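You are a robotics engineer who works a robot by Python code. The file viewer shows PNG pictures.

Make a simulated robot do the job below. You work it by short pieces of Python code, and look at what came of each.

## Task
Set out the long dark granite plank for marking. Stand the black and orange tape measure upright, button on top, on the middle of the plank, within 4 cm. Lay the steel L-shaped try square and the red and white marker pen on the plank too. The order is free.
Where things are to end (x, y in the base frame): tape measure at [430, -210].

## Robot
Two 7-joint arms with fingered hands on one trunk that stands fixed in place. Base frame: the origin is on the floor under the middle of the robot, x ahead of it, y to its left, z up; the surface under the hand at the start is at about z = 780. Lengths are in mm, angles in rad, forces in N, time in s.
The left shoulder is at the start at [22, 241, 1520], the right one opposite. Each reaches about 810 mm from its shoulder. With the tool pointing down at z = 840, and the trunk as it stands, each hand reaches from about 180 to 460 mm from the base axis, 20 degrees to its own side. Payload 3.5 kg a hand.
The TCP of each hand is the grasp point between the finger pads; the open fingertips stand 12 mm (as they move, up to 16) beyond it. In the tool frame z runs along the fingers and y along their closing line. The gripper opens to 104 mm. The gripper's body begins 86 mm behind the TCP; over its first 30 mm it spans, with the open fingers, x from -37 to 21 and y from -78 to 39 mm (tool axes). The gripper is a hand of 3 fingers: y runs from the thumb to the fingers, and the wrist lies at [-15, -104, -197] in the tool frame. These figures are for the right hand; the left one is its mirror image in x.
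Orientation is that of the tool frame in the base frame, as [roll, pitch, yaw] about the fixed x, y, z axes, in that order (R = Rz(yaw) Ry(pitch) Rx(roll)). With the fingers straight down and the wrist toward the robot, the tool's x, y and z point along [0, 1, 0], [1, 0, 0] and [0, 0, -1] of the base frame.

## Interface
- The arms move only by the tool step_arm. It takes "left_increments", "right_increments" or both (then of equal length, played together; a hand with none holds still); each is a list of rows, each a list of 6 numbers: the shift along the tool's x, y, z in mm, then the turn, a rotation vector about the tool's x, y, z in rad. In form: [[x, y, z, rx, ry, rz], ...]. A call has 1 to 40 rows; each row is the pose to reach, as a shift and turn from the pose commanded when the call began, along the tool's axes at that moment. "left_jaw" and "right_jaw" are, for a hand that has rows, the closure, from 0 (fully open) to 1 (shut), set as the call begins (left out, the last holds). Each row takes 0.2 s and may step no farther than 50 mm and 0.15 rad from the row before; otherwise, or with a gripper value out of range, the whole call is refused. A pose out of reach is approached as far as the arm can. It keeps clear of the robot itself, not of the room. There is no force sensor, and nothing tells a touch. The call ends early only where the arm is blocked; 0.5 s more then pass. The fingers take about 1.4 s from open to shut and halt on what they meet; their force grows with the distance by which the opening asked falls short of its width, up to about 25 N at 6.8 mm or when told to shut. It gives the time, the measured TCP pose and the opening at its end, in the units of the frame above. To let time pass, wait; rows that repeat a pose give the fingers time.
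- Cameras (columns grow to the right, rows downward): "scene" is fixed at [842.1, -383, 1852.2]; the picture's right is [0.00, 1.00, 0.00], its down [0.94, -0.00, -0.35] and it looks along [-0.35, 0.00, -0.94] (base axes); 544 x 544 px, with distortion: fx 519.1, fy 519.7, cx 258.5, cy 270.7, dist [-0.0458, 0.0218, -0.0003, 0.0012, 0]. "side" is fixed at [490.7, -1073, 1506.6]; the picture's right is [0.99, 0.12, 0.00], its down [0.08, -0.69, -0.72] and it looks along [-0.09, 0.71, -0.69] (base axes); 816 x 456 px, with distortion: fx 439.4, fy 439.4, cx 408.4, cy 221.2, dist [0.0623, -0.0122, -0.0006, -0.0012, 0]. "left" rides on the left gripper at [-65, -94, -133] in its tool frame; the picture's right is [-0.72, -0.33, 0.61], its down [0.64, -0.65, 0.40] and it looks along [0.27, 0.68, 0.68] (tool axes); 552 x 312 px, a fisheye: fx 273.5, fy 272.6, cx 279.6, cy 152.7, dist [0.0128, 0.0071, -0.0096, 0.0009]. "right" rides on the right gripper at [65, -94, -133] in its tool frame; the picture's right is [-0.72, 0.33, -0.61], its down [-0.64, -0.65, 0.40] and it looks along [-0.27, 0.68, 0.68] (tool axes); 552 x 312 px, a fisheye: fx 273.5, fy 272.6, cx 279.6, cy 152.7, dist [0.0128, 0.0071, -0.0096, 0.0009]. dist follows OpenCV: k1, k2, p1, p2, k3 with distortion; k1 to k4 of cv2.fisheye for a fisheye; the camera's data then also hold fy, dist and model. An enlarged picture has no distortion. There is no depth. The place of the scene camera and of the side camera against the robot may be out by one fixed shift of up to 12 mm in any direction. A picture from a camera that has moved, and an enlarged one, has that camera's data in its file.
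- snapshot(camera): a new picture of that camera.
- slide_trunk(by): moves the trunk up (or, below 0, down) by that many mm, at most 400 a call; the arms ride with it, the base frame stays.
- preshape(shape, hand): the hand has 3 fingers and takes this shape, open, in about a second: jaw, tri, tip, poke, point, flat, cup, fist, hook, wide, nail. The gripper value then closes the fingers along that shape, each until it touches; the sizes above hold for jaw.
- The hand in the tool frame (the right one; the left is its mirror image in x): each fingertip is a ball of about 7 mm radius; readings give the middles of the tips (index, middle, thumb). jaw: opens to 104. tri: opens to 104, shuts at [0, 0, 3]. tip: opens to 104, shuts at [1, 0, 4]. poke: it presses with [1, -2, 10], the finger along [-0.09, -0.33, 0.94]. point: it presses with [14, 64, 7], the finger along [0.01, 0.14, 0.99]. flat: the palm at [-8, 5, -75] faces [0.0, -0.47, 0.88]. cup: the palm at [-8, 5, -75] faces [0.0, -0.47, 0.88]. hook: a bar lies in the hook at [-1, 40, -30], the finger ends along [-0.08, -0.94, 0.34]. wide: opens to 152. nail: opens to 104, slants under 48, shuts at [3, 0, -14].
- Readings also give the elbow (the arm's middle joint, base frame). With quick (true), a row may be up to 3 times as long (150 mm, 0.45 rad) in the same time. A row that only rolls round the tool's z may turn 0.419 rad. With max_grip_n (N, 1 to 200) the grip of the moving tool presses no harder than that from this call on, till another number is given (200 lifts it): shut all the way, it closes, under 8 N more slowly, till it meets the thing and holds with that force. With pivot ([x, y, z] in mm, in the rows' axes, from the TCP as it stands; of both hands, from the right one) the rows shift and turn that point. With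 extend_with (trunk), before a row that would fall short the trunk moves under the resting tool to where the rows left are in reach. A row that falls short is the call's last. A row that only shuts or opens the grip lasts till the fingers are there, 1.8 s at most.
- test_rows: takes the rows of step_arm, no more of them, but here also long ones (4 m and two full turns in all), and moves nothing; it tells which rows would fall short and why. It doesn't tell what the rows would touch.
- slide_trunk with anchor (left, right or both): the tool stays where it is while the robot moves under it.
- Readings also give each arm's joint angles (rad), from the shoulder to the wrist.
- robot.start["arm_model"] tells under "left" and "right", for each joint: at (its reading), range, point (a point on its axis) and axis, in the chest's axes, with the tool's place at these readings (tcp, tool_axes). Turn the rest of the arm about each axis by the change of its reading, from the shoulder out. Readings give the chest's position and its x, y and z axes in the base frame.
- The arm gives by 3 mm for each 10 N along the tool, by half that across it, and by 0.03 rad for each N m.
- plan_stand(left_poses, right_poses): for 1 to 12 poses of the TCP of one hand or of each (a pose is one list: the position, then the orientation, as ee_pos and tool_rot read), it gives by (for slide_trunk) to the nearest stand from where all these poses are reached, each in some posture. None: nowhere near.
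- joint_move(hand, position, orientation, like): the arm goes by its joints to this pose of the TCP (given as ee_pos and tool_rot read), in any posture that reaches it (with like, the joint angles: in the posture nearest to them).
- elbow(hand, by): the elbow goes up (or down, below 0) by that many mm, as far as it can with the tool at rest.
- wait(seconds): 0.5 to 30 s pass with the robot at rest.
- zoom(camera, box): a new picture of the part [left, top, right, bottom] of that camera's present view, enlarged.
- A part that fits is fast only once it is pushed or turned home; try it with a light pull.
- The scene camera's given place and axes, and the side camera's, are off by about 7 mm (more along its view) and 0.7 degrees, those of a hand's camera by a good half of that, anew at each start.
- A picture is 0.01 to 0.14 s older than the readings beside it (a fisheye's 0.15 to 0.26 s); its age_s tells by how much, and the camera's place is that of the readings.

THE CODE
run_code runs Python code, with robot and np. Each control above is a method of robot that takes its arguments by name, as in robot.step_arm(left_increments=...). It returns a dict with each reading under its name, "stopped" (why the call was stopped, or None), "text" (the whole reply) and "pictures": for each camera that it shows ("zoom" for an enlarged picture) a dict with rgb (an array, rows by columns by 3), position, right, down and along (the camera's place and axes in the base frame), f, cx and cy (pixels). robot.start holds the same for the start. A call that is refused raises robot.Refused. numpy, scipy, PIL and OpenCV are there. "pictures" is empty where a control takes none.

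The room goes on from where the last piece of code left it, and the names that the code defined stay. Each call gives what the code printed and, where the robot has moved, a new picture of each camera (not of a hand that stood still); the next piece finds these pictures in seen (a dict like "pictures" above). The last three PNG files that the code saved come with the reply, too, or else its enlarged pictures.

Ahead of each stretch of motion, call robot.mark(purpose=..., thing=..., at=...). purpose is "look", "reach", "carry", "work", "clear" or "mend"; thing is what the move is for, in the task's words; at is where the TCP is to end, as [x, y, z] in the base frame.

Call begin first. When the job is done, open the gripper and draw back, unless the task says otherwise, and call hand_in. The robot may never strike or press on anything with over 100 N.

Request:
begin()

```text
The code runs in /workdir/runs/start0.
clock: 0.0
left_ee_pos: [282.4, -31.1, 1072.6]
left_tool_rot: [-3.141, -0.001, 1.571]
left_grip_width: 103.3
left_shape: jaw
left_fingertips: [[-6.4, 58.0, 3.5], [10.5, 59.7, 4.3], [-0.7, -59.1, 1.6]]
left_joint angles: [0.253, 0.127, -1.271, 1.874, -0.342, -1.628, 1.234]
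left_elbow: [104.1, 249.4, 1226.9]
right_ee_pos: [330.3, -484.0, 1030.5]
right_tool_rot: [-3.141, 0.0, 1.57]
right_grip_width: 103.5
right_shape: jaw
right_fingertips: [[5.9, 56.8, 3.3], [-11.2, 58.5, 3.8], [-1.0, -58.8, 1.1]]
right_joint angles: [-0.387, 0.702, 0.236, 1.632, 0.876, -0.745, -0.206]
right_elbow: [-36.2, -440.0, 1302.9]
trunk travel left (down, up): [-614.0, 140.0]
chest position: [1.9, -0.3, 1519.9]
chest axes: [[1.0, 0.0, -0.0044], [0.0, 1.0, 0.0], [0.0044, 0.0, 1.0]]
at 0 s; pictures: scene, right, left, side
```

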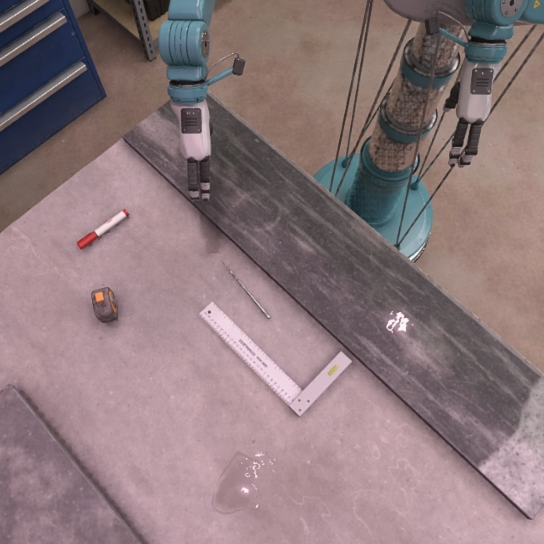

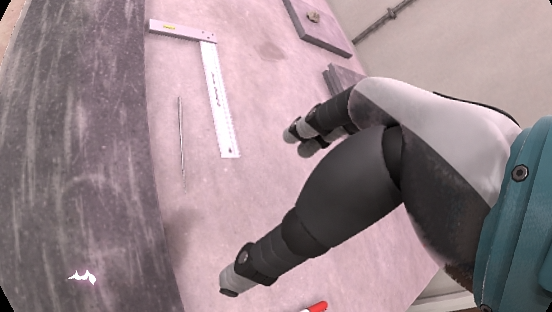

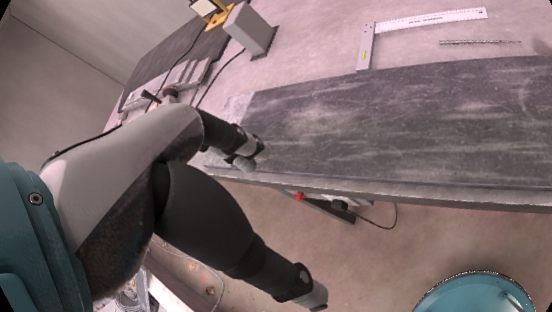

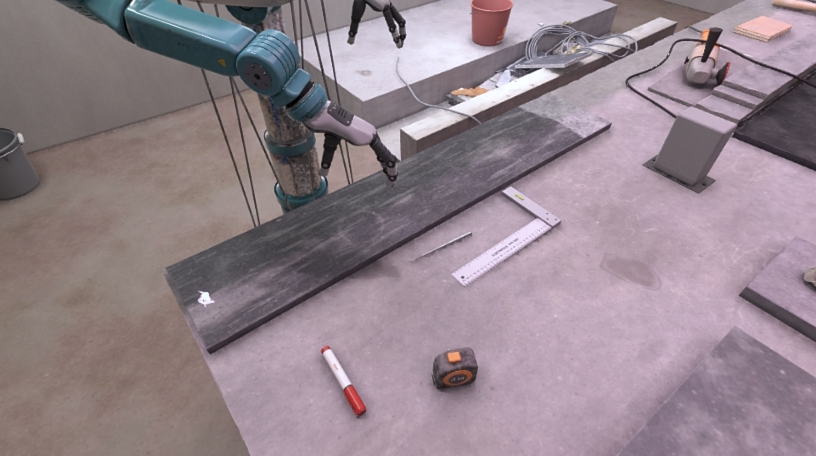

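```python
from PIL import Image
import cv2, json
S=robot.start
print(S.keys())
for k,v in S['pictures'].items():
    print(k,{a:b for a,b in v.items() if a!='rgb'})
print(S['arm_model'])
Z={}
def zoom(name,cam,box):
    r=robot.zoom(camera=cam,box=box)
    p=r['pictures']['zoom']; Z[name]=p
    Image.fromarray(p['rgb']).save(name+'.png')
    print(name,p['rgb'].shape,{a:b for a,b in p.items() if a!='rgb'})
    return p
zoom('sc_tape','scene',[60,260,150,350])
zoom('sd_tape','side',[410,325,500,415])
zoom('sc_sq','scene',[185,270,365,450])
```

```text
dict_keys(['stopped', 'text', 'clock', 'left_ee_pos', 'left_tool_rot', 'left_grip_width', 'left_shape', 'left_fingertips', 'left_joint angles', 'left_elbow', 'right_ee_pos', 'right_tool_rot', 'right_grip_width', 'right_shape', 'right_fingertips', 'right_joint angles', 'right_elbow', 'trunk travel left (down, up)', 'chest position', 'chest axes', 'pictures', 'arm_model'])
scene {'position': array([ 842.1, -383. , 1852.2]), 'right': array([0.0012, 1.    , 0.    ]), 'down': array([ 0.9354, -0.0012, -0.3536]), 'along': array([-3.536e-01,  4.000e-04, -9.354e-01]), 'f': 519.1, 'cx': 258.5, 'cy': 270.7, 'fy': 519.7, 'dist': array([-0.0458,  0.0218, -0.0003,  0.0012,  0.    ]), 'model': 'radial', 'age_s': 0.057}
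right {'position': array([ 234.6, -418.8, 1162.4]), 'right': array([ 0.3261, -0.7186,  0.6143]), 'down': array([-0.6521, -0.6415, -0.4042]), 'along': array([ 0.6844, -0.2686, -0.6778]), 'f': 273.5, 'cx': 279.6, 'cy': 152.7, 'fy': 272.6, 'dist': array([ 0.0128,  0.0071, -0.0096,  0.0009]), 'model': 'fisheye', 'age_s': 0.164}
left {'position': array([ 188.1,  -95.6, 1205.4]), 'right': array([-0.3268, -0.7192, -0.6132]), 'down': array([-0.6529,  0.6409, -0.4038]), 'along': array([ 0.6834,  0.2684, -0.6789]), 'f': 273.5, 'cx': 279.6, 'cy': 152.7, 'fy': 272.6, 'dist': array([ 0.0128,  0.0071, -0.0096,  0.0009]), 'model': 'fisheye', 'age_s': 0.248}
side {'position': array([  490.7, -1073. ,  1506.6]), 'right': array([0.9925, 0.122 , 0.    ]), 'down': array([ 0.0847, -0.6895, -0.7193]), 'along': array([-0.0878,  0.714 , -0.6947]), 'f': 439.4, 'cx': 408.4, 'cy': 221.2, 'fy': 439.4, 'dist': array([ 0.0623, -0.0122, -0.0006, -0.0012,  0.    ]), 'model': 'radial', 'age_s': 0.103}
{'left': {'at': [0.2529, 0.12706, -1.27008, 1.87379, -0.34226, -1.62787, 1.23342], 'range': [[-1.15192, 2.96706], [-0.40143, 2.56563], [-2.56563, 2.56563], [0.03491, 2.51327], [-2.86234, 2.86234], [-2.00713, 2.00713], [-3.00197, 3.00197]], 'point': [[20.0, 173.5, 0.0], [20.0, 240.5, 0.0], [42.4, 252.0, -86.9], [103.9, 251.5, -290.9], [133.8, 162.9, -295.7], [177.1, -15.4, -249.3], [210.4, -15.4, -293.1]], 'axis': [[0.0, -1.0, 0.0], [0.9682, 0.0, 0.2501], [-0.2481, -0.1267, 0.9604], [-0.9154, -0.2938, -0.2752], [-0.2286, 0.9421, -0.2454], [-0.7511, -0.3311, -0.5712], [-0.6053, -0.0001, 0.796]], 'slides': [False, False, False, False, False, False, False], 'tcp': [282.4, -30.5, -446.1], 'tool_axes': [[-0.0001, 1.0, 0.0001], [1.0, 0.0001, 0.0044], [0.0044, 0.0001, -1.0]]}, 'right': {'at': [-0.38676, 0.70215, 0.23597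, 1.63118, 0.87546, -0.74491, -0.20612], 'range': [[-1.15192, 2.96706], [-0.40143, 2.56563], [-2.56563, 2.56563], [0.03491, 2.51327], [-2.86234, 2.86234], [-2.00713, 2.00713], [-3.00197, 3.00197]], 'point': [[20.0, -173.5, 0.0], [20.0, -240.5, 0.0], [-6.1, -299.0, -64.0], [-39.3, -440.4, -219.8], [40.8, -471.7, -256.8], [225.0, -498.0, -291.6], [258.3, -498.0, -335.4]], 'axis': [[0.0, -1.0, 0.0], [-0.9262, 0.0, 0.3771], [-0.2879, -0.6458, -0.7071], [0.0202, -0.7423, 0.6697], [0.9731, -0.1392, -0.1836], [-0.1633, -0.9788, -0.1235], [0.6051, -0.0005, -0.7961]], 'slides': [False, False, False, False, False, False, False], 'tcp': [330.2, -483.0, -488.4], 'tool_axes': [[0.0004, 1.0, -0.0004], [1.0, -0.0004, 0.0041], [0.0041, -0.0004, -1.0]]}}
sc_tape (544, 544, 3) {'position': array([ 842.1, -383. , 1852.2]), 'right': array([0.0012, 1.    , 0.    ]), 'down': array([ 0.9354, -0.0012, -0.3536]), 'along': array([-3.536e-01,  4.000e-04, -9.354e-01]), 'f': 3089.5, 'cx': 1191.7, 'cy': 66.1, 'age_s': 0.057}
sd_tape (453, 816, 3) {'position': array([  490.7, -1073. ,  1506.6]), 'right': array([0.9925, 0.122 , 0.    ]), 'down': array([ 0.0847, -0.6895, -0.7193]), 'along': array([-0.0878,  0.714 , -0.6947]), 'f': 2247.8, 'cx': 170.4, 'cy': -528.4, 'age_s': 0.103}
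sc_sq (544, 544, 3) {'position': array([ 842.1, -383. , 1852.2]), 'right': array([0.0012, 1.    , 0.    ]), 'down': array([ 0.9354, -0.0012, -0.3536]), 'along': array([-3.536e-01,  4.000e-04, -9.354e-01]), 'f': 1558.7, 'cx': 222.2, 'cy': 2.2, 'age_s': 0.057}
at 0 s; pictures: sc_tape.png, sd_tape.png, sc_sq.png
```

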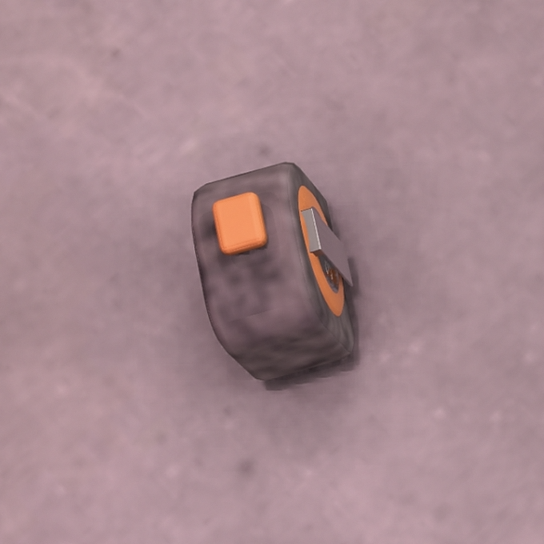

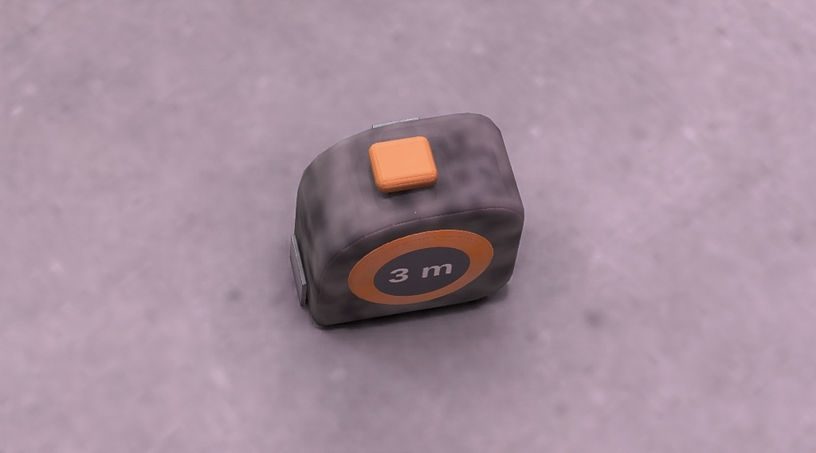

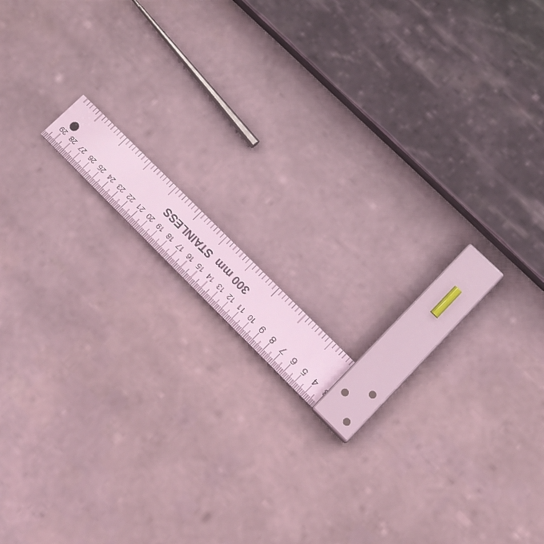

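```python
zoom('sd_sq','side',[440,175,580,295])
zoom('sc_mk','scene',[60,185,150,275])
zoom('sd_mk','side',[295,335,395,425])
```

```text
sd_sq (453, 816, 3) {'position': array([  490.7, -1073. ,  1506.6]), 'right': array([0.9925, 0.122 , 0.    ]), 'down': array([ 0.0847, -0.6895, -0.7193]), 'along': array([-0.0878,  0.714 , -0.6947]), 'f': 1660.0, 'cx': 26.6, 'cy': 174.2, 'age_s': 0.103}
sc_mk (544, 544, 3) {'position': array([ 842.1, -383. , 1852.2]), 'right': array([0.0012, 1.    , 0.    ]), 'down': array([ 0.9354, -0.0012, -0.3536]), 'along': array([-3.536e-01,  4.000e-04, -9.354e-01]), 'f': 3089.5, 'cx': 1191.7, 'cy': 515.5, 'age_s': 0.057}
sd_mk (453, 816, 3) {'position': array([  490.7, -1073. ,  1506.6]), 'right': array([0.9925, 0.122 , 0.    ]), 'down': array([ 0.0847, -0.6895, -0.7193]), 'along': array([-0.0878,  0.714 , -0.6947]), 'f': 2245.8, 'cx': 728.8, 'cy': -577.1, 'age_s': 0.103}
at 0 s; pictures: sd_sq.png, sc_mk.png, sd_mk.png
```

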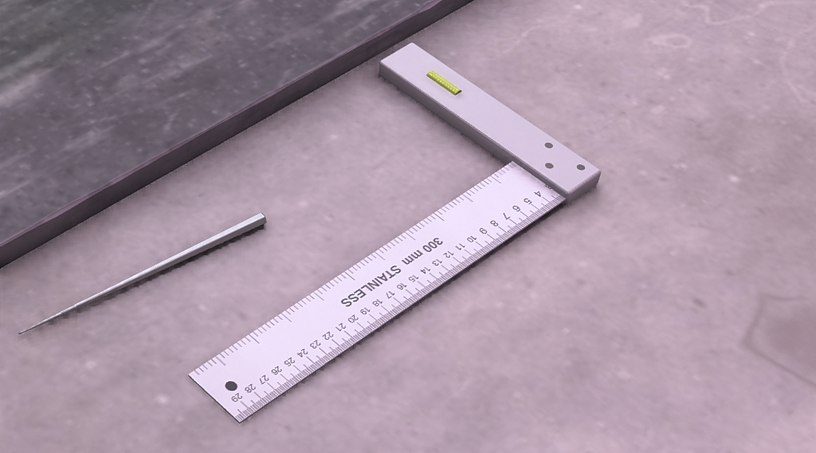

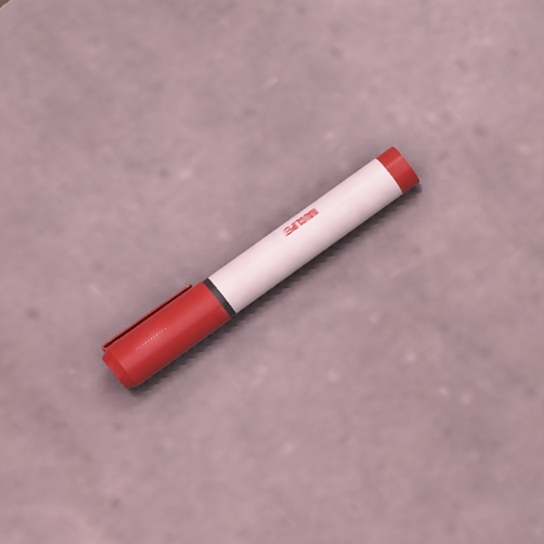

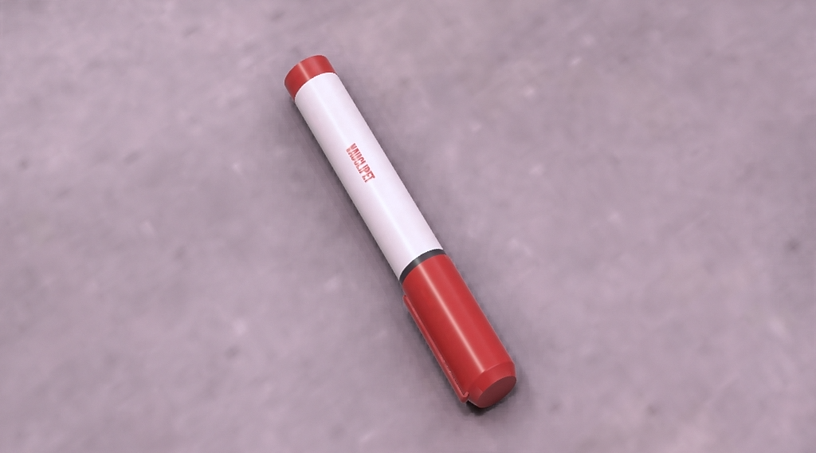

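```python
zoom('sd_stock','side',[485,178,575,238])
zoom('sc_stock','scene',[275,338,365,428])
zoom('sd_pl1','side',[150,240,290,365])
```

```text
sd_stock (453, 816, 3) {'position': array([  490.7, -1073. ,  1506.6]), 'right': array([0.9925, 0.122 , 0.    ]), 'down': array([ 0.0847, -0.6895, -0.7193]), 'along': array([-0.0878,  0.714 , -0.6947]), 'f': 3322.3, 'cx': -506.7, 'cy': 325.7, 'age_s': 0.103}
sc_stock (544, 544, 3) {'position': array([ 842.1, -383. , 1852.2]), 'right': array([0.0012, 1.    , 0.    ]), 'down': array([ 0.9354, -0.0012, -0.3536]), 'along': array([-3.536e-01,  4.000e-04, -9.354e-01]), 'f': 3113.0, 'cx': -98.5, 'cy': -403.5, 'age_s': 0.057}
sd_pl1 (453, 816, 3) {'position': array([  490.7, -1073. ,  1506.6]), 'right': array([0.9925, 0.122 , 0.    ]), 'down': array([ 0.0847, -0.6895, -0.7193]), 'along': array([-0.0878,  0.714 , -0.6947]), 'f': 1606.0, 'cx': 1084.1, 'cy': -67.8, 'age_s': 0.103}
at 0 s; pictures: sd_stock.png, sc_stock.png, sd_pl1.png
```

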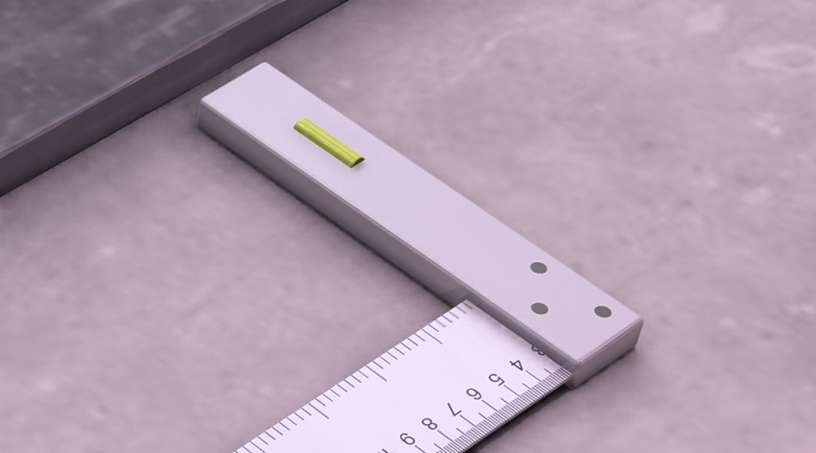

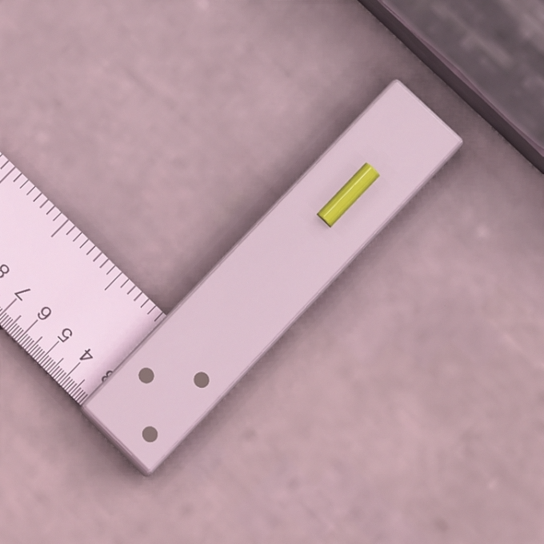

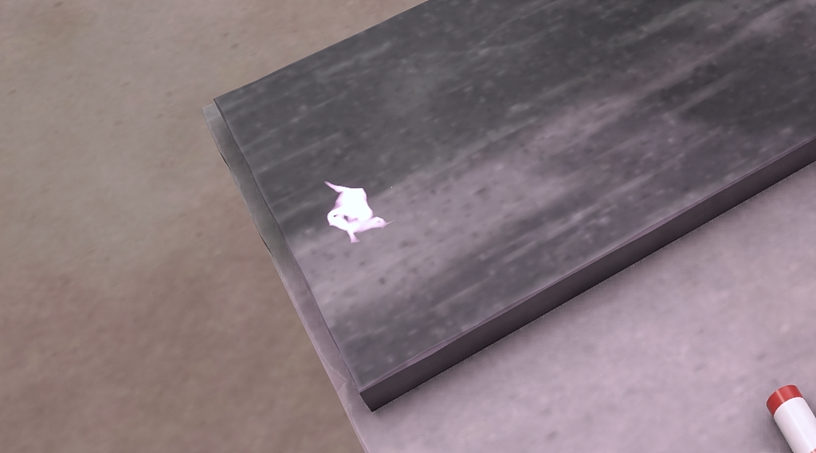

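```python
zoom('sd_pl2','side',[490,85,630,165])
zoom('sc_pl1','scene',[110,70,240,200])
zoom('sc_pl2','scene',[394,350,544,530])
```

```text
sd_pl2 (453, 816, 3) {'position': array([  490.7, -1073. ,  1506.6]), 'right': array([0.9925, 0.122 , 0.    ]), 'down': array([ 0.0847, -0.6895, -0.7193]), 'along': array([-0.0878,  0.714 , -0.6947]), 'f': 2493.4, 'cx': -442.3, 'cy': 766.6, 'age_s': 0.103}
sc_pl1 (544, 544, 3) {'position': array([ 842.1, -383. , 1852.2]), 'right': array([0.0012, 1.    , 0.    ]), 'down': array([ 0.9354, -0.0012, -0.3536]), 'along': array([-3.536e-01,  4.000e-04, -9.354e-01]), 'f': 2143.0, 'cx': 620.1, 'cy': 835.7, 'age_s': 0.057}
sc_pl2 (544, 544, 3) {'position': array([ 842.1, -383. , 1852.2]), 'right': array([0.0012, 1.    , 0.    ]), 'down': array([ 0.9354, -0.0012, -0.3536]), 'along': array([-3.536e-01,  4.000e-04, -9.354e-01]), 'f': 1531.8, 'cx': -318.0, 'cy': -234.6, 'age_s': 0.057}
at 0 s; pictures: sd_pl2.png, sc_pl1.png, sc_pl2.png
```

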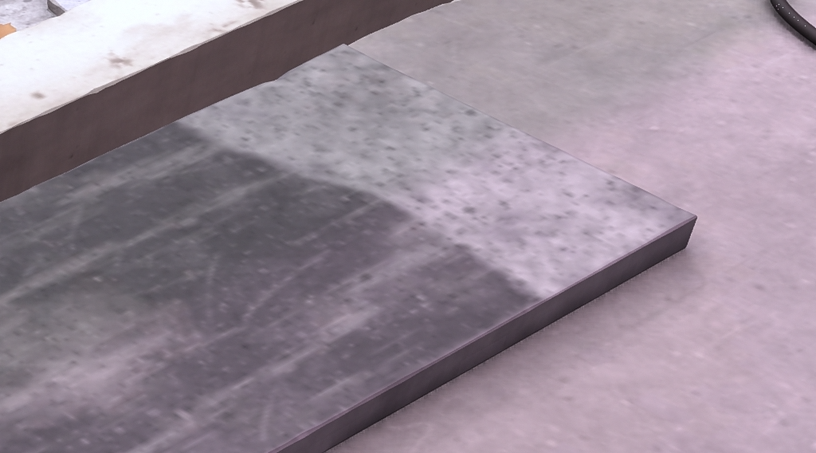

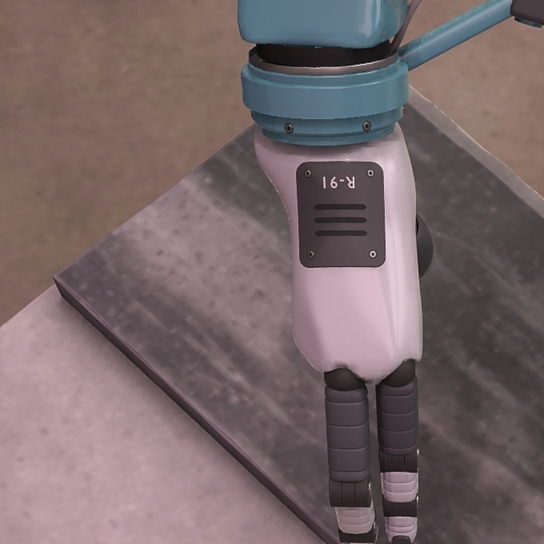

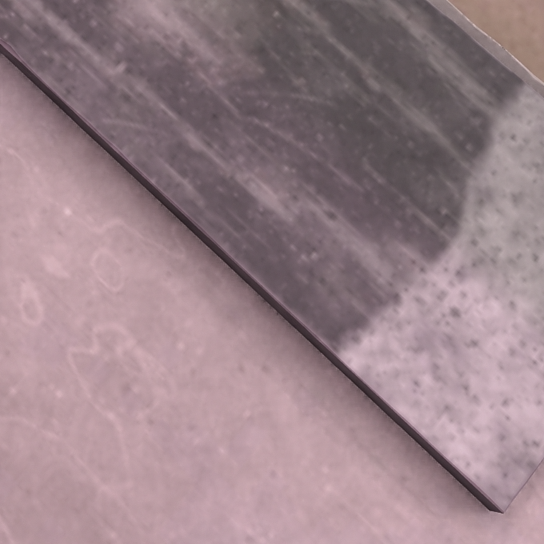

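```python
from scipy.spatial.transform import Rotation as Rot
def ray(p,uv):
    u,v=uv
    fx=p['f']; fy=p.get('fy',fx)
    K=np.array([[fx,0,p['cx']],[0,fy,p['cy']],[0,0,1.]])
    m=p.get('model')
    pt=np.array([[[u,v]]],float)
    if m=='fisheye': x,y=cv2.fisheye.undistortPoints(pt,K,np.array(p['dist'],float))[0,0]
    elif m=='radial': x,y=cv2.undistortPoints(pt,K,np.array(p['dist'],float))[0,0]
    else: x,y=(u-p['cx'])/fx,(v-p['cy'])/fy
    d=x*np.array(p['right'])+y*np.array(p['down'])+np.array(p['along'])
    return np.array(p['position'],float),d/np.linalg.norm(d)
def proj(p,X):
    X=np.atleast_2d(np.array(X,float))-p['position']
    c=np.stack([X@p['right'],X@p['down'],X@p['along']],1)
    fx=p['f']; fy=p.get('fy',fx)
    K=np.array([[fx,0,p['cx']],[0,fy,p['cy']],[0,0,1.]])
    m=p.get('model')
    if m=='fisheye': return cv2.fisheye.projectPoints(c[None],np.zeros(3),np.zeros(3),K,np.array(p['dist'],float))[0][0]
    d=np.array(p['dist'],float) if m=='radial' else np.zeros(5)
    return cv2.projectPoints(c,np.zeros(3),np.zeros(3),K,d)[0][:,0]
def tri(*obs):
    A=np.zeros((3,3));b=np.zeros(3);rs=[]
    for p,uv in obs:
        o,d=ray(p,uv);M=np.eye(3)-np.outer(d,d);A+=M;b+=M@o;rs.append((o,M))
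    X=np.linalg.solve(A,b)
    return X.round(1),[round(float(np.linalg.norm(M@(X-o))),1) for o,M in rs]
def onz(p,uv,z):
    o,d=ray(p,uv);return (o+d*(z-o[2])/d[2]).round(1)
LM={
'hole':[('sc_sq',(74.5,126)),('sd_sq',(231,385.5))],
'rivA':[('sc_stock',(146,375.5)),('sd_stock',(539.5,308.5))],
'rivB':[('sc_stock',(201.5,380)),('sd_stock',(538.5,267.5))],
'rivC':[('sc_stock',(150,434)),('sd_stock',(603,311.5))],
'st_in':[('sc_stock',(397,79)),('sd_stock',(201,100))],
'st_out':[('sc_stock',(463,141)),('sd_stock',(266,62))],
'st_c':[('sc_stock',(150,473)),('sd_stock',(643,319))],
'st_c2':[('sc_stock',(83,405)),('sd_stock',(577,364))],
'bl1':[('sc_sq',(83,95)),('sd_sq',(189,375))],
'bl2':[('sc_sq',(41,133)),('sd_sq',(239,422))],
'scr_tip':[('sc_sq',(255,143)),('sd_sq',(265,219))],
'btn':[('sc_tape',(238,220)),('sd_tape',(403,158))],
'mk_end':[('sc_mk',(405,166)),('sd_mk',(306,70))],
'mk_cap':[('sc_mk',(115,372)),('sd_mk',(493,391))],
'pl_a_top':[('sc_pl1',(53,276)),('sd_pl1',(361,392))],
'pl_a_bot':[('sc_pl1',(59,292)),('sd_pl1',(372,411))],
'pl_b_top':[('sc_pl2',(503,513)),('sd_pl2',(697,217))],
}
for k,v in LM.items(): print(k,tri(*[(Z[n],uv) for n,uv in v]))
zoom('sc_rf','scene',[155,130,245,220])
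zoom('sd_rf','side',[300,110,420,195])
zoom('sc_lf','scene',[420,90,510,180])
def pose(r,h):
    return np.array(r[h+'_ee_pos'],float),Rot.from_euler('xyz',r[h+'_tool_rot']).as_matrix()
for h,ns in (('right',['sc_rf','sd_rf']),('left',['sc_lf'])):
    p,R=pose(S,h); T=p+np.array(S[h+'_fingertips'])@R.T
    for n in ns:
        uv=proj(Z[n],T); print(n,uv.round(1))
        im=Z[n]['rgb'].copy()
        for q,t in zip(uv,T): cv2.circle(im,tuple(int(round(a)) for a in q),int(7*Z[n]['f']/np.linalg.norm(t-Z[n]['position'])),(0,255,0),1)
        Image.fromarray(im).save(n+'.png')
```

```text
hole (array([ 532.7, -487.1,  787.7]), [0.7, 0.7])
rivA (array([ 719.5, -302.3,  802.1]), [0.1, 0.1])
rivB (array([ 721. , -284.1,  802.6]), [0.2, 0.2])
rivC (array([ 738.4, -301.6,  802.5]), [0.0, 0.0])
st_in (array([ 620.1, -213.5,  800.7]), [0.7, 0.7])
st_out (array([ 641.8, -192.7,  802.1]), [0.5, 0.5])
st_c (array([ 750.6, -301.9,  801.1]), [0.1, 0.1])
st_c2 (array([ 728.8, -323.2,  799.9]), [0.0, 0.0])
bl1 (array([ 509.4, -481.9,  786.9]), [0.8, 0.8])
bl2 (array([ 537.7, -510.8,  786.7]), [0.5, 0.5])
scr_tip (array([ 547.5, -359.7,  792.3]), [0.3, 0.3])
btn (array([ 520.1, -705.5,  855.1]), [0.4, 0.4])
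mk_end (array([ 294.7, -683.7,  791.3]), [2.5, 2.5])
mk_cap (array([ 381. , -785.2,  789.4]), [1.4, 1.4])
pl_a_top (array([  93.3, -712.2,  800.8]), [2.3, 2.3])
pl_a_bot (array([  93.4, -712.8,  784.3]), [1.8, 1.8])
pl_b_top (array([939.4, 119.4, 813.1]), [0.2, 0.2])
sc_rf (544, 544, 3) {'position': array([ 842.1, -383. , 1852.2]), 'right': array([0.0012, 1.    , 0.    ]), 'down': array([ 0.9354, -0.0012, -0.3536]), 'along': array([-3.536e-01,  4.000e-04, -9.354e-01]), 'f': 3115.9, 'cx': 624.9, 'cy': 847.9, 'age_s': 0.057}
sd_rf (453, 816, 3) {'position': array([  490.7, -1073. ,  1506.6]), 'right': array([0.9925, 0.122 , 0.    ]), 'down': array([ 0.0847, -0.6895, -0.7193]), 'along': array([-0.0878,  0.714 , -0.6947]), 'f': 2348.2, 'cx': 665.2, 'cy': 591.8, 'age_s': 0.103}
sc_lf (544, 544, 3) {'position': array([ 842.1, -383. , 1852.2]), 'right': array([0.0012, 1.    , 0.    ]), 'down': array([ 0.9354, -0.0012, -0.3536]), 'along': array([-3.536e-01,  4.000e-04, -9.354e-01]), 'f': 3060.8, 'cx': -956.4, 'cy': 1078.8, 'age_s': 0.057}
sc_rf [[305.2 401. ]
 [248.  406.9]
 [295.7  69.4]]
sd_rf [[572.6 365. ]
 [569.8 399.6]
 [220.9 345.6]]
sc_lf [[203.6 430.4]
 [260.3 436.7]
 [173.1 102.1]]
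at 0 s; pictures: sc_rf.png, sd_rf.png, sc_lf.png
```

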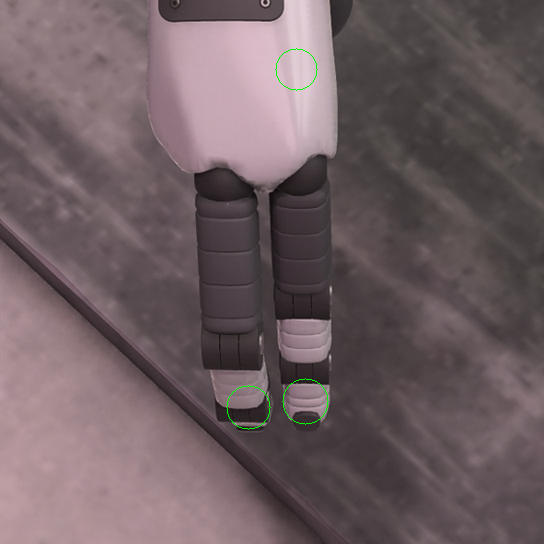

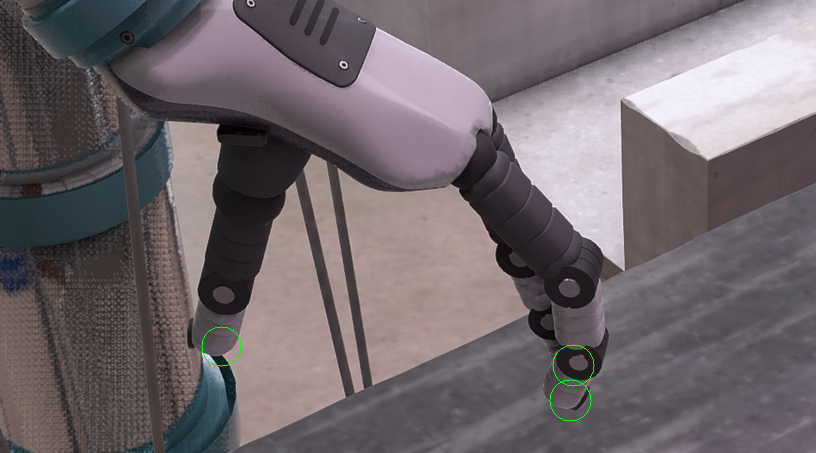

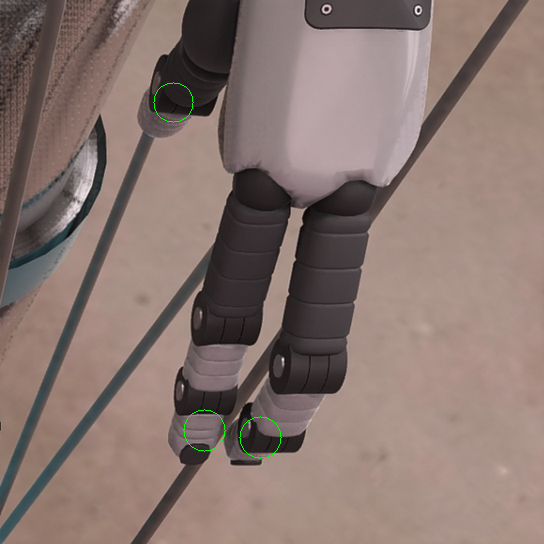

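```python
zoom('r_sq','right',[135,5,265,75])
zoom('r_bl','right',[165,90,265,185])
zoom('l_sq','left',[345,0,525,80])
```

```text
r_sq (552, 552, 3) {'position': array([ 234.6, -418.8, 1162.4]), 'right': array([ 0.3261, -0.7186,  0.6143]), 'down': array([-0.6521, -0.6415, -0.4042]), 'along': array([ 0.6844, -0.2686, -0.6778]), 'f': 925.0, 'cx': 602.7, 'cy': 720.4, 'age_s': 0.164}
r_bl (552, 552, 3) {'position': array([ 234.6, -418.8, 1162.4]), 'right': array([ 0.3261, -0.7186,  0.6143]), 'down': array([-0.6521, -0.6415, -0.4042]), 'along': array([ 0.6844, -0.2686, -0.6778]), 'f': 1384.1, 'cx': 626.0, 'cy': 360.4, 'age_s': 0.164}
l_sq (552, 552, 3) {'position': array([ 188.1,  -95.6, 1205.4]), 'right': array([-0.3268, -0.7192, -0.6132]), 'down': array([-0.6529,  0.6409, -0.4038]), 'along': array([ 0.6834,  0.2684, -0.6789]), 'f': 454.1, 'cx': -113.4, 'cy': 546.6, 'age_s': 0.248}
at 0 s; pictures: r_sq.png, r_bl.png, l_sq.png
```

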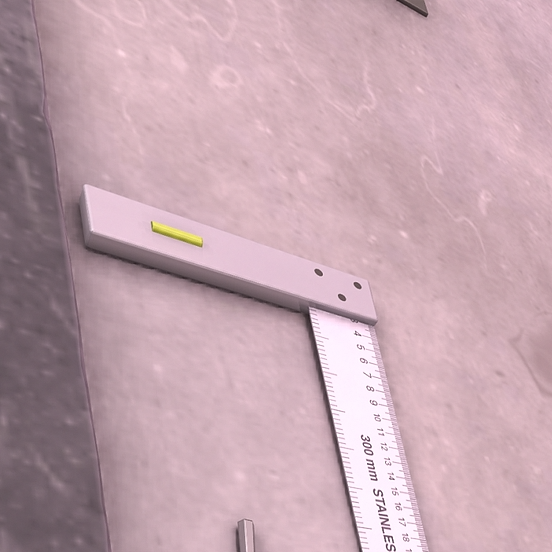

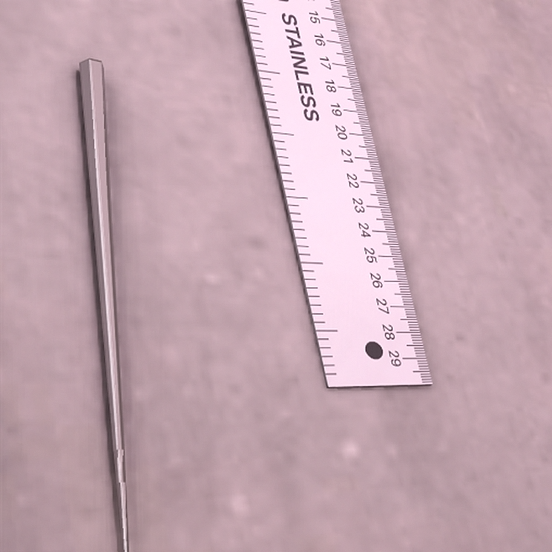

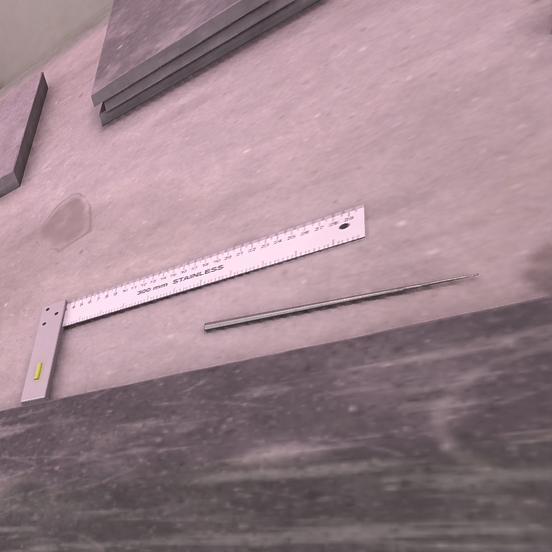

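```python
zoom('r_mk','right',[280,280,350,312])
zoom('sd_lf','side',[335,0,425,60])
zoom('r_f','right',[200,90,360,310])
```

```text
r_mk (552, 552, 3) {'position': array([ 234.6, -418.8, 1162.4]), 'right': array([ 0.3261, -0.7186,  0.6143]), 'down': array([-0.6521, -0.6415, -0.4042]), 'along': array([ 0.6844, -0.2686, -0.6778]), 'f': 1869.1, 'cx': -2.9, 'cy': -823.4, 'age_s': 0.164}
sd_lf (453, 816, 3) {'position': array([  490.7, -1073. ,  1506.6]), 'right': array([0.9925, 0.122 , 0.    ]), 'down': array([ 0.0847, -0.6895, -0.7193]), 'along': array([-0.0878,  0.714 , -0.6947]), 'f': 3411.3, 'cx': 625.3, 'cy': 1691.0, 'age_s': 0.103}
r_f (552, 552, 3) {'position': array([ 234.6, -418.8, 1162.4]), 'right': array([ 0.3261, -0.7186,  0.6143]), 'down': array([-0.6521, -0.6415, -0.4042]), 'along': array([ 0.6844, -0.2686, -0.6778]), 'f': 606.9, 'cx': 274.8, 'cy': 145.9, 'age_s': 0.164}
at 0 s; pictures: r_mk.png, sd_lf.png, r_f.png
```

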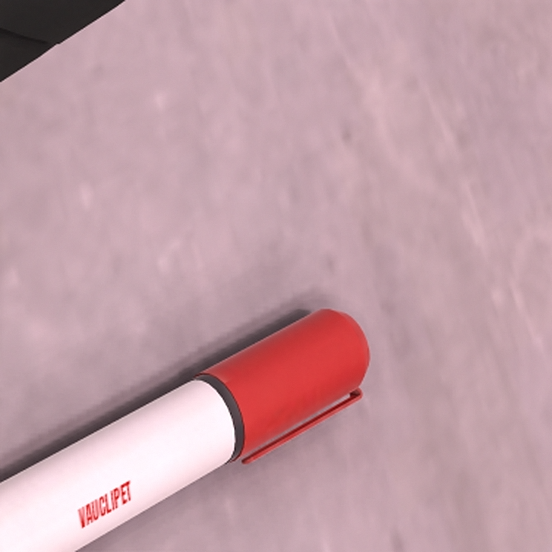

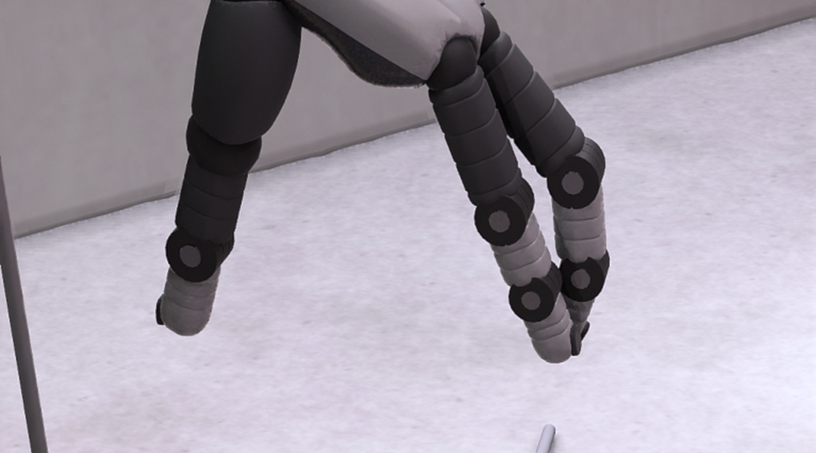

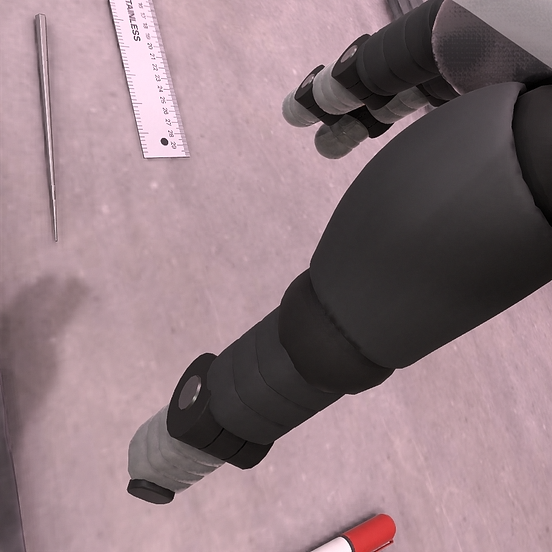

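```python
from scipy.optimize import least_squares
CAM={}
for n in Z: CAM[n]={'sc':'scene','sd':'side','r':'right','l':'left'}[n.split('_')[0]]
LM['hole']+=[('r_bl',(374,350)),('l_sq',(344,226))]
LM['rivA']+=[('r_sq',(342,297)),('l_sq',(54,311.5))]
LM['rivB']+=[('r_sq',(318.5,272)),('l_sq',(45,323.5))]
LM['rivC']+=[('r_sq',(357.5,285.5)),('l_sq',(47.5,309))]
LM['bl1']+=[('r_bl',(328,387)),('l_sq',(366,237))]
LM['bl2']+=[('r_bl',(432,383.5)),('l_sq',(364,206))]
LM['st_out']+=[('r_sq',(84,184))]
LM['st_in']+=[('r_sq',(89,231))]
LM['txt']=[('sc_mk',(301,222)),('sd_mk',(360,163)),('r_mk',(105,504))]
LM['pl_c_top']=[('sd_pl1',(214,99))]
del LM['pl_c_top']
pR,RR=pose(S,'right'); TR=pR+np.array(S['right_fingertips'])@RR.T
pL,RL=pose(S,'left'); TL=pL+np.array(S['left_fingertips'])@RL.T
KN=[(TR[2],'sd_rf',(215,332)),(TR[1],'sd_rf',(565,391)),(TR[0],'sc_rf',(305,408)),(TR[1],'sc_rf',(244,411)),
    (TL[0],'sc_lf',(193,439)),(TL[1],'sc_lf',(246,442)),(TL[2],'sc_lf',(160,116)),
    (TL[2],'sd_lf',(185,312)),(TL[0],'sd_lf',(552,340)),
    (TR[0],'r_f',(300,110)),(TR[1],'r_f',(333,140)),(TR[2],'r_f',(155,460))]
for X,n,uv in KN: print(n,uv,proj(Z[n],X).round(1))
cams=['scene','side','right','left']
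def corr(p,c,e):
    # e: 3 shift, 3 rotvec, in the camera's axes
    A=np.stack([p['right'],p['down'],p['along']],1)
    q=dict(p); q['position']=np.array(p['position'])+A@e[:3]
    B=A@Rot.from_rotvec(e[3:]).as_matrix()
    q['right'],q['down'],q['along']=B.T
    return q
def BA(flat,extra=None):
    names=list(LM)
    X0=np.array([tri(*[(Z[n],uv) for n,uv in LM[k]])[0] for k in names])
    def res(x):
        E={c:x[6*i:6*i+6] for i,c in enumerate(cams)}
        X=dict(zip(names,x[24:].reshape(-1,3)))
        C={n:corr(Z[n],CAM[n],E[CAM[n]]) for n in CAM}
        r=[]
        for k in names:
            for n,uv in LM[k]:
                d=np.linalg.norm(X[k]-C[n]['position'])
                s=0.5 if k in('hole','rivA','rivB','rivC','bl1','bl2') or k.startswith('pl_') else 1.2
                r+=list((proj(C[n],X[k])[0]-uv)*d/C[n]['f']/s)
        for P,n,uv in KN:
            d=np.linalg.norm(P-C[n]['position'])
            r+=list((proj(C[n],P)[0]-uv)*d/C[n]['f']/1.3)
        for c in cams:
            st,sr=(7,0.009) if c in('scene','side') else (2.5,0.006)
            r+=list(E[c][:3]/st)+list(E[c][3:]/sr)
        for a,b,s in flat: r.append((X[a][2]-X[b][2])/s)
        if extra: r+=extra(X)
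        return np.array(r)
    o=least_squares(res,np.r_[np.zeros(24),X0.ravel()],x_scale=np.r_[np.tile([1,1,1,.001,.001,.001],4),np.ones(X0.size)])
    E={c:o.x[6*i:6*i+6] for i,c in enumerate(cams)}
    X=dict(zip(names,o.x[24:].reshape(-1,3)))
    print('cost',o.cost,len(o.fun))
    return E,X
flat=[('pl_a_top','pl_b_top',0.7),('bl1','bl2',.5),('rivA','rivB',.5),('rivA','rivC',.5)]
E,X=BA(flat)
np.set_printoptions(suppress=True,precision=3,linewidth=150)
for c in E: print(c,E[c])
for k in X: print(k,X[k].round(1))
print(np.linalg.norm(X['bl2']-X['st_c']))
```

```text
sd_rf (215, 332) [[220.9 345.6]]
sd_rf (565, 391) [[569.8 399.6]]
sc_rf (305, 408) [[305.2 401. ]]
sc_rf (244, 411) [[248.  406.9]]
sc_lf (193, 439) [[203.6 430.4]]
sc_lf (246, 442) [[260.3 436.7]]
sc_lf (160, 116) [[173.1 102.1]]
sd_lf (185, 312) [[183.9 328.2]]
sd_lf (552, 340) [[551.6 360.7]]
r_f (300, 110) [[301.4 126.7]]
r_f (333, 140) [[335.6 155.2]]
r_f (155, 460) [[174.  474.6]]
cost 44.20836197648089 154
scene [ 1.551 -2.011 -7.254 -0.002  0.    -0.002]
side [ 3.925  1.063  3.777 -0.002 -0.004 -0.002]
right [ 2.626  4.152  1.427 -0.004 -0.005  0.003]
left [ 1.424 -3.254  1.086  0.005  0.008 -0.008]
hole [ 533.1 -486.4  783.7]
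rivA [ 720.9 -298.5  795. ]
rivB [ 721.3 -280.5  794.6]
rivC [ 739.1 -298.1  794.6]
st_in [ 619.8 -208.7  792.5]
st_out [ 641.6 -187.7  793.7]
st_c [ 751.7 -298.2  793.3]
st_c2 [ 729.7 -319.9  792.6]
bl1 [ 509.1 -481.3  782.2]
bl2 [ 538.1 -510.1  782.2]
scr_tip [ 547.2 -357.7  786.2]
btn [ 521.2 -706.2  853.9]
mk_end [ 295.5 -684.6  789.8]
mk_cap [ 382.6 -786.2  789.2]
pl_a_top [  93.9 -713.4  799.3]
pl_a_bot [  94.  -714.   782.8]
pl_b_top [942.7 133.  799.3]
txt [ 324.4 -720.1  798.1]
301.04909038637044
at 0 s; pictures: none, as the robot has not moved
```

```python
def C(n): return corr(Z[n],CAM[n],E[CAM[n]])
# tape: label centre (side face), clip
print('plank near corner',onz(C('sd_pl1'),(214,99),799.3),'far',onz(C('sd_pl2'),(346,44),799.3))
print('tape bottom edge',onz(C('sd_tape'),(325,325),781),onz(C('sd_tape'),(495,293),781))
print('tape sc bottom',onz(C('sc_tape'),(265,380),787),onz(C('sc_tape'),(352,355),787))
print('clip top',tri((C('sc_tape'),(312,208)),(C('sd_tape'),(373,125))),tri((C('sc_tape'),(321,249)),(C('sd_tape'),(418,117))))
def Rdown(yawdeg,lean_x=0,lean_y=0):
    a=np.radians(yawdeg); y=np.array([np.cos(a),np.sin(a),0]); z=np.array([0,0,-1.]); x=np.cross(y,z)
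    return np.stack([x,y,z],1)@Rot.from_rotvec(np.radians([lean_x,lean_y,0])).as_matrix()
def P6(p,R): return [float(a) for a in p]+[float(a) for a in Rot.from_matrix(R).as_euler('xyz')]
tests={'tape':([526,-702,820],Rdown(-70)),'tape_put':([430,-210,838],Rdown(-45)),'tape_put0':([430,-210,838],Rdown(0)),
'mk':([340,-735,792],Rdown(41)),'mk2':([340,-735,792],Rdown(-139)),'sq':([698,-267,792],Rdown(45)),
'sq_put':([349,-291,810],Rdown(45)),'sq_put2':([700,60,810],Rdown(45))}
for k,(p,R) in tests.items():
    try: print(k,robot.plan_stand(right_poses=[P6(p,R)])['text'])
    except Exception as e: print(k,e)
```

```text
plank near corner [ -71.9 -547.7  799.3] far [778.7 299.9 799.3]
tape bottom edge [ 501.8 -729.1  781. ] [ 557.4 -710.9  781. ]
tape sc bottom [ 559.7 -711.7  787. ] [ 550.4 -681.5  787. ]
clip top (array([ 511.5, -686.4,  837.5]), [0.1, 0.1]) (array([ 526.2, -681.7,  837.4]), [0.1, 0.1])
tape by: -600.0
tape_put by: -200.0
tape_put0 by: -200.0
mk by: None
mk2 by: -600.0
sq by: -600.0
sq_put by: -200.0
sq_put2 by: -600.0
at 0 s; pictures: scene, side
```

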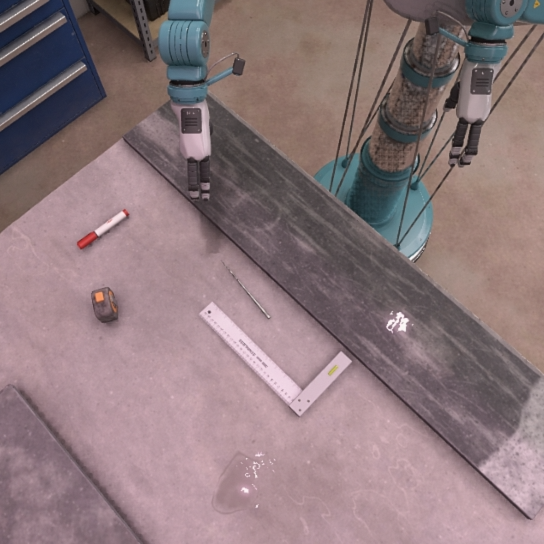

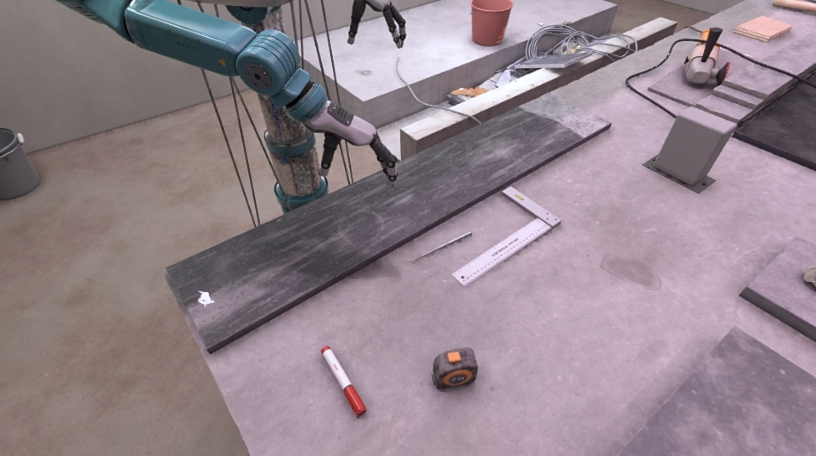

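```python
import time
def ps(*poses,hand='right'):
    r=robot.plan_stand(**{hand+'_poses':[P6(p,R) for p,R in poses]})
    return r['by']
t=time.time()
for x in range(440,900,30):
    print(x,[ps(([x,-240,z],Rdown(0))) for z in (792,900)],time.time()-t)
```

```text
440 [-200.0, -100.0] 0.4385499954223633
470 [-200.0, -100.0] 0.8574211597442627
500 [-300.0, -200.0] 1.2300992012023926
530 [-300.0, -200.0] 1.6269056797027588
560 [-300.0, -300.0] 2.0175657272338867
590 [-400.0, -300.0] 2.392188787460327
620 [-400.0, -300.0] 2.756446123123169
650 [-400.0, -400.0] 3.140219211578369
680 [-500.0, -500.0] 3.5267205238342285
710 [-600.0, -600.0] 3.880913496017456
740 [-600.0, -600.0] 4.276404857635498
770 [-600.0, -600.0] 4.655720472335815
800 [-600.0, -600.0] 5.041686058044434
830 [-600.0, None] 5.4737935066223145
860 [None, None] 5.858120679855347
890 [None, None] 6.226465463638306
at 0 s; pictures: scene, side
```

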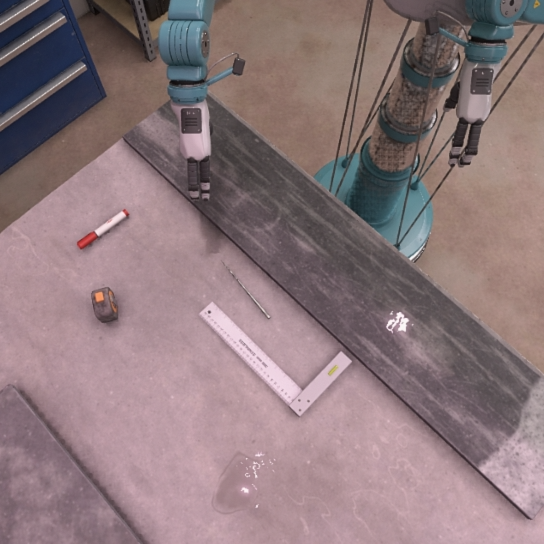

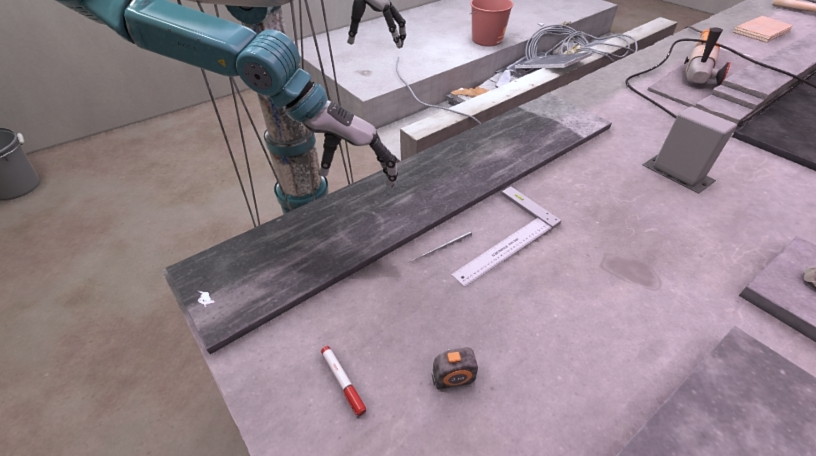

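```python
WR=np.array([-15,-104,-197.])
def bound(b,yaw,z,lo=300,hi=950):
    R=Rdown(yaw); d=R[:,1]
    def ok(r):
        v=ps((np.array([22,-241,z])+d*r,R))
        return v is not None and v>=b
    if not ok(lo): return None
    while hi-lo>3:
        m=(lo+hi)/2
        if ok(m): lo=m
        else: hi=m
    return np.array([22,-241,z])+d*lo+R@WR
BW={}
for b in (-300,-400,-500,-600):
    W=[bound(b,yaw,z,lo=450) for yaw,z in ((0,800),(0,700),(0,600 if b<-300 else 900),(-40,800),(-70,800),(-40,650))]
    BW[b]=W; print(b,[None if w is None else w.round(0).tolist() for w in W])
```

```text
-300 [[477.0, -256.0, 997.0], [407.0, -256.0, 897.0], [516.0, -256.0, 1097.0], [352.0, -538.0, 997.0], [154.0, -647.0, 997.0], None]
-400 [[550.0, -256.0, 997.0], [511.0, -256.0, 897.0], [440.0, -256.0, 797.0], [400.0, -578.0, 997.0], [170.0, -691.0, 997.0], [346.0, -533.0, 847.0]]
-500 [[604.0, -256.0, 997.0], [591.0, -256.0, 897.0], [554.0, -256.0, 797.0], [433.0, -605.0, 997.0], [206.0, -790.0, 997.0], [409.0, -585.0, 847.0]]
-600 [[727.0, -256.0, 997.0], [733.0, -256.0, 897.0], [723.0, -256.0, 797.0], [514.0, -673.0, 997.0], [206.0, -790.0, 997.0], [517.0, -676.0, 847.0]]
at 0 s; pictures: scene, side
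```

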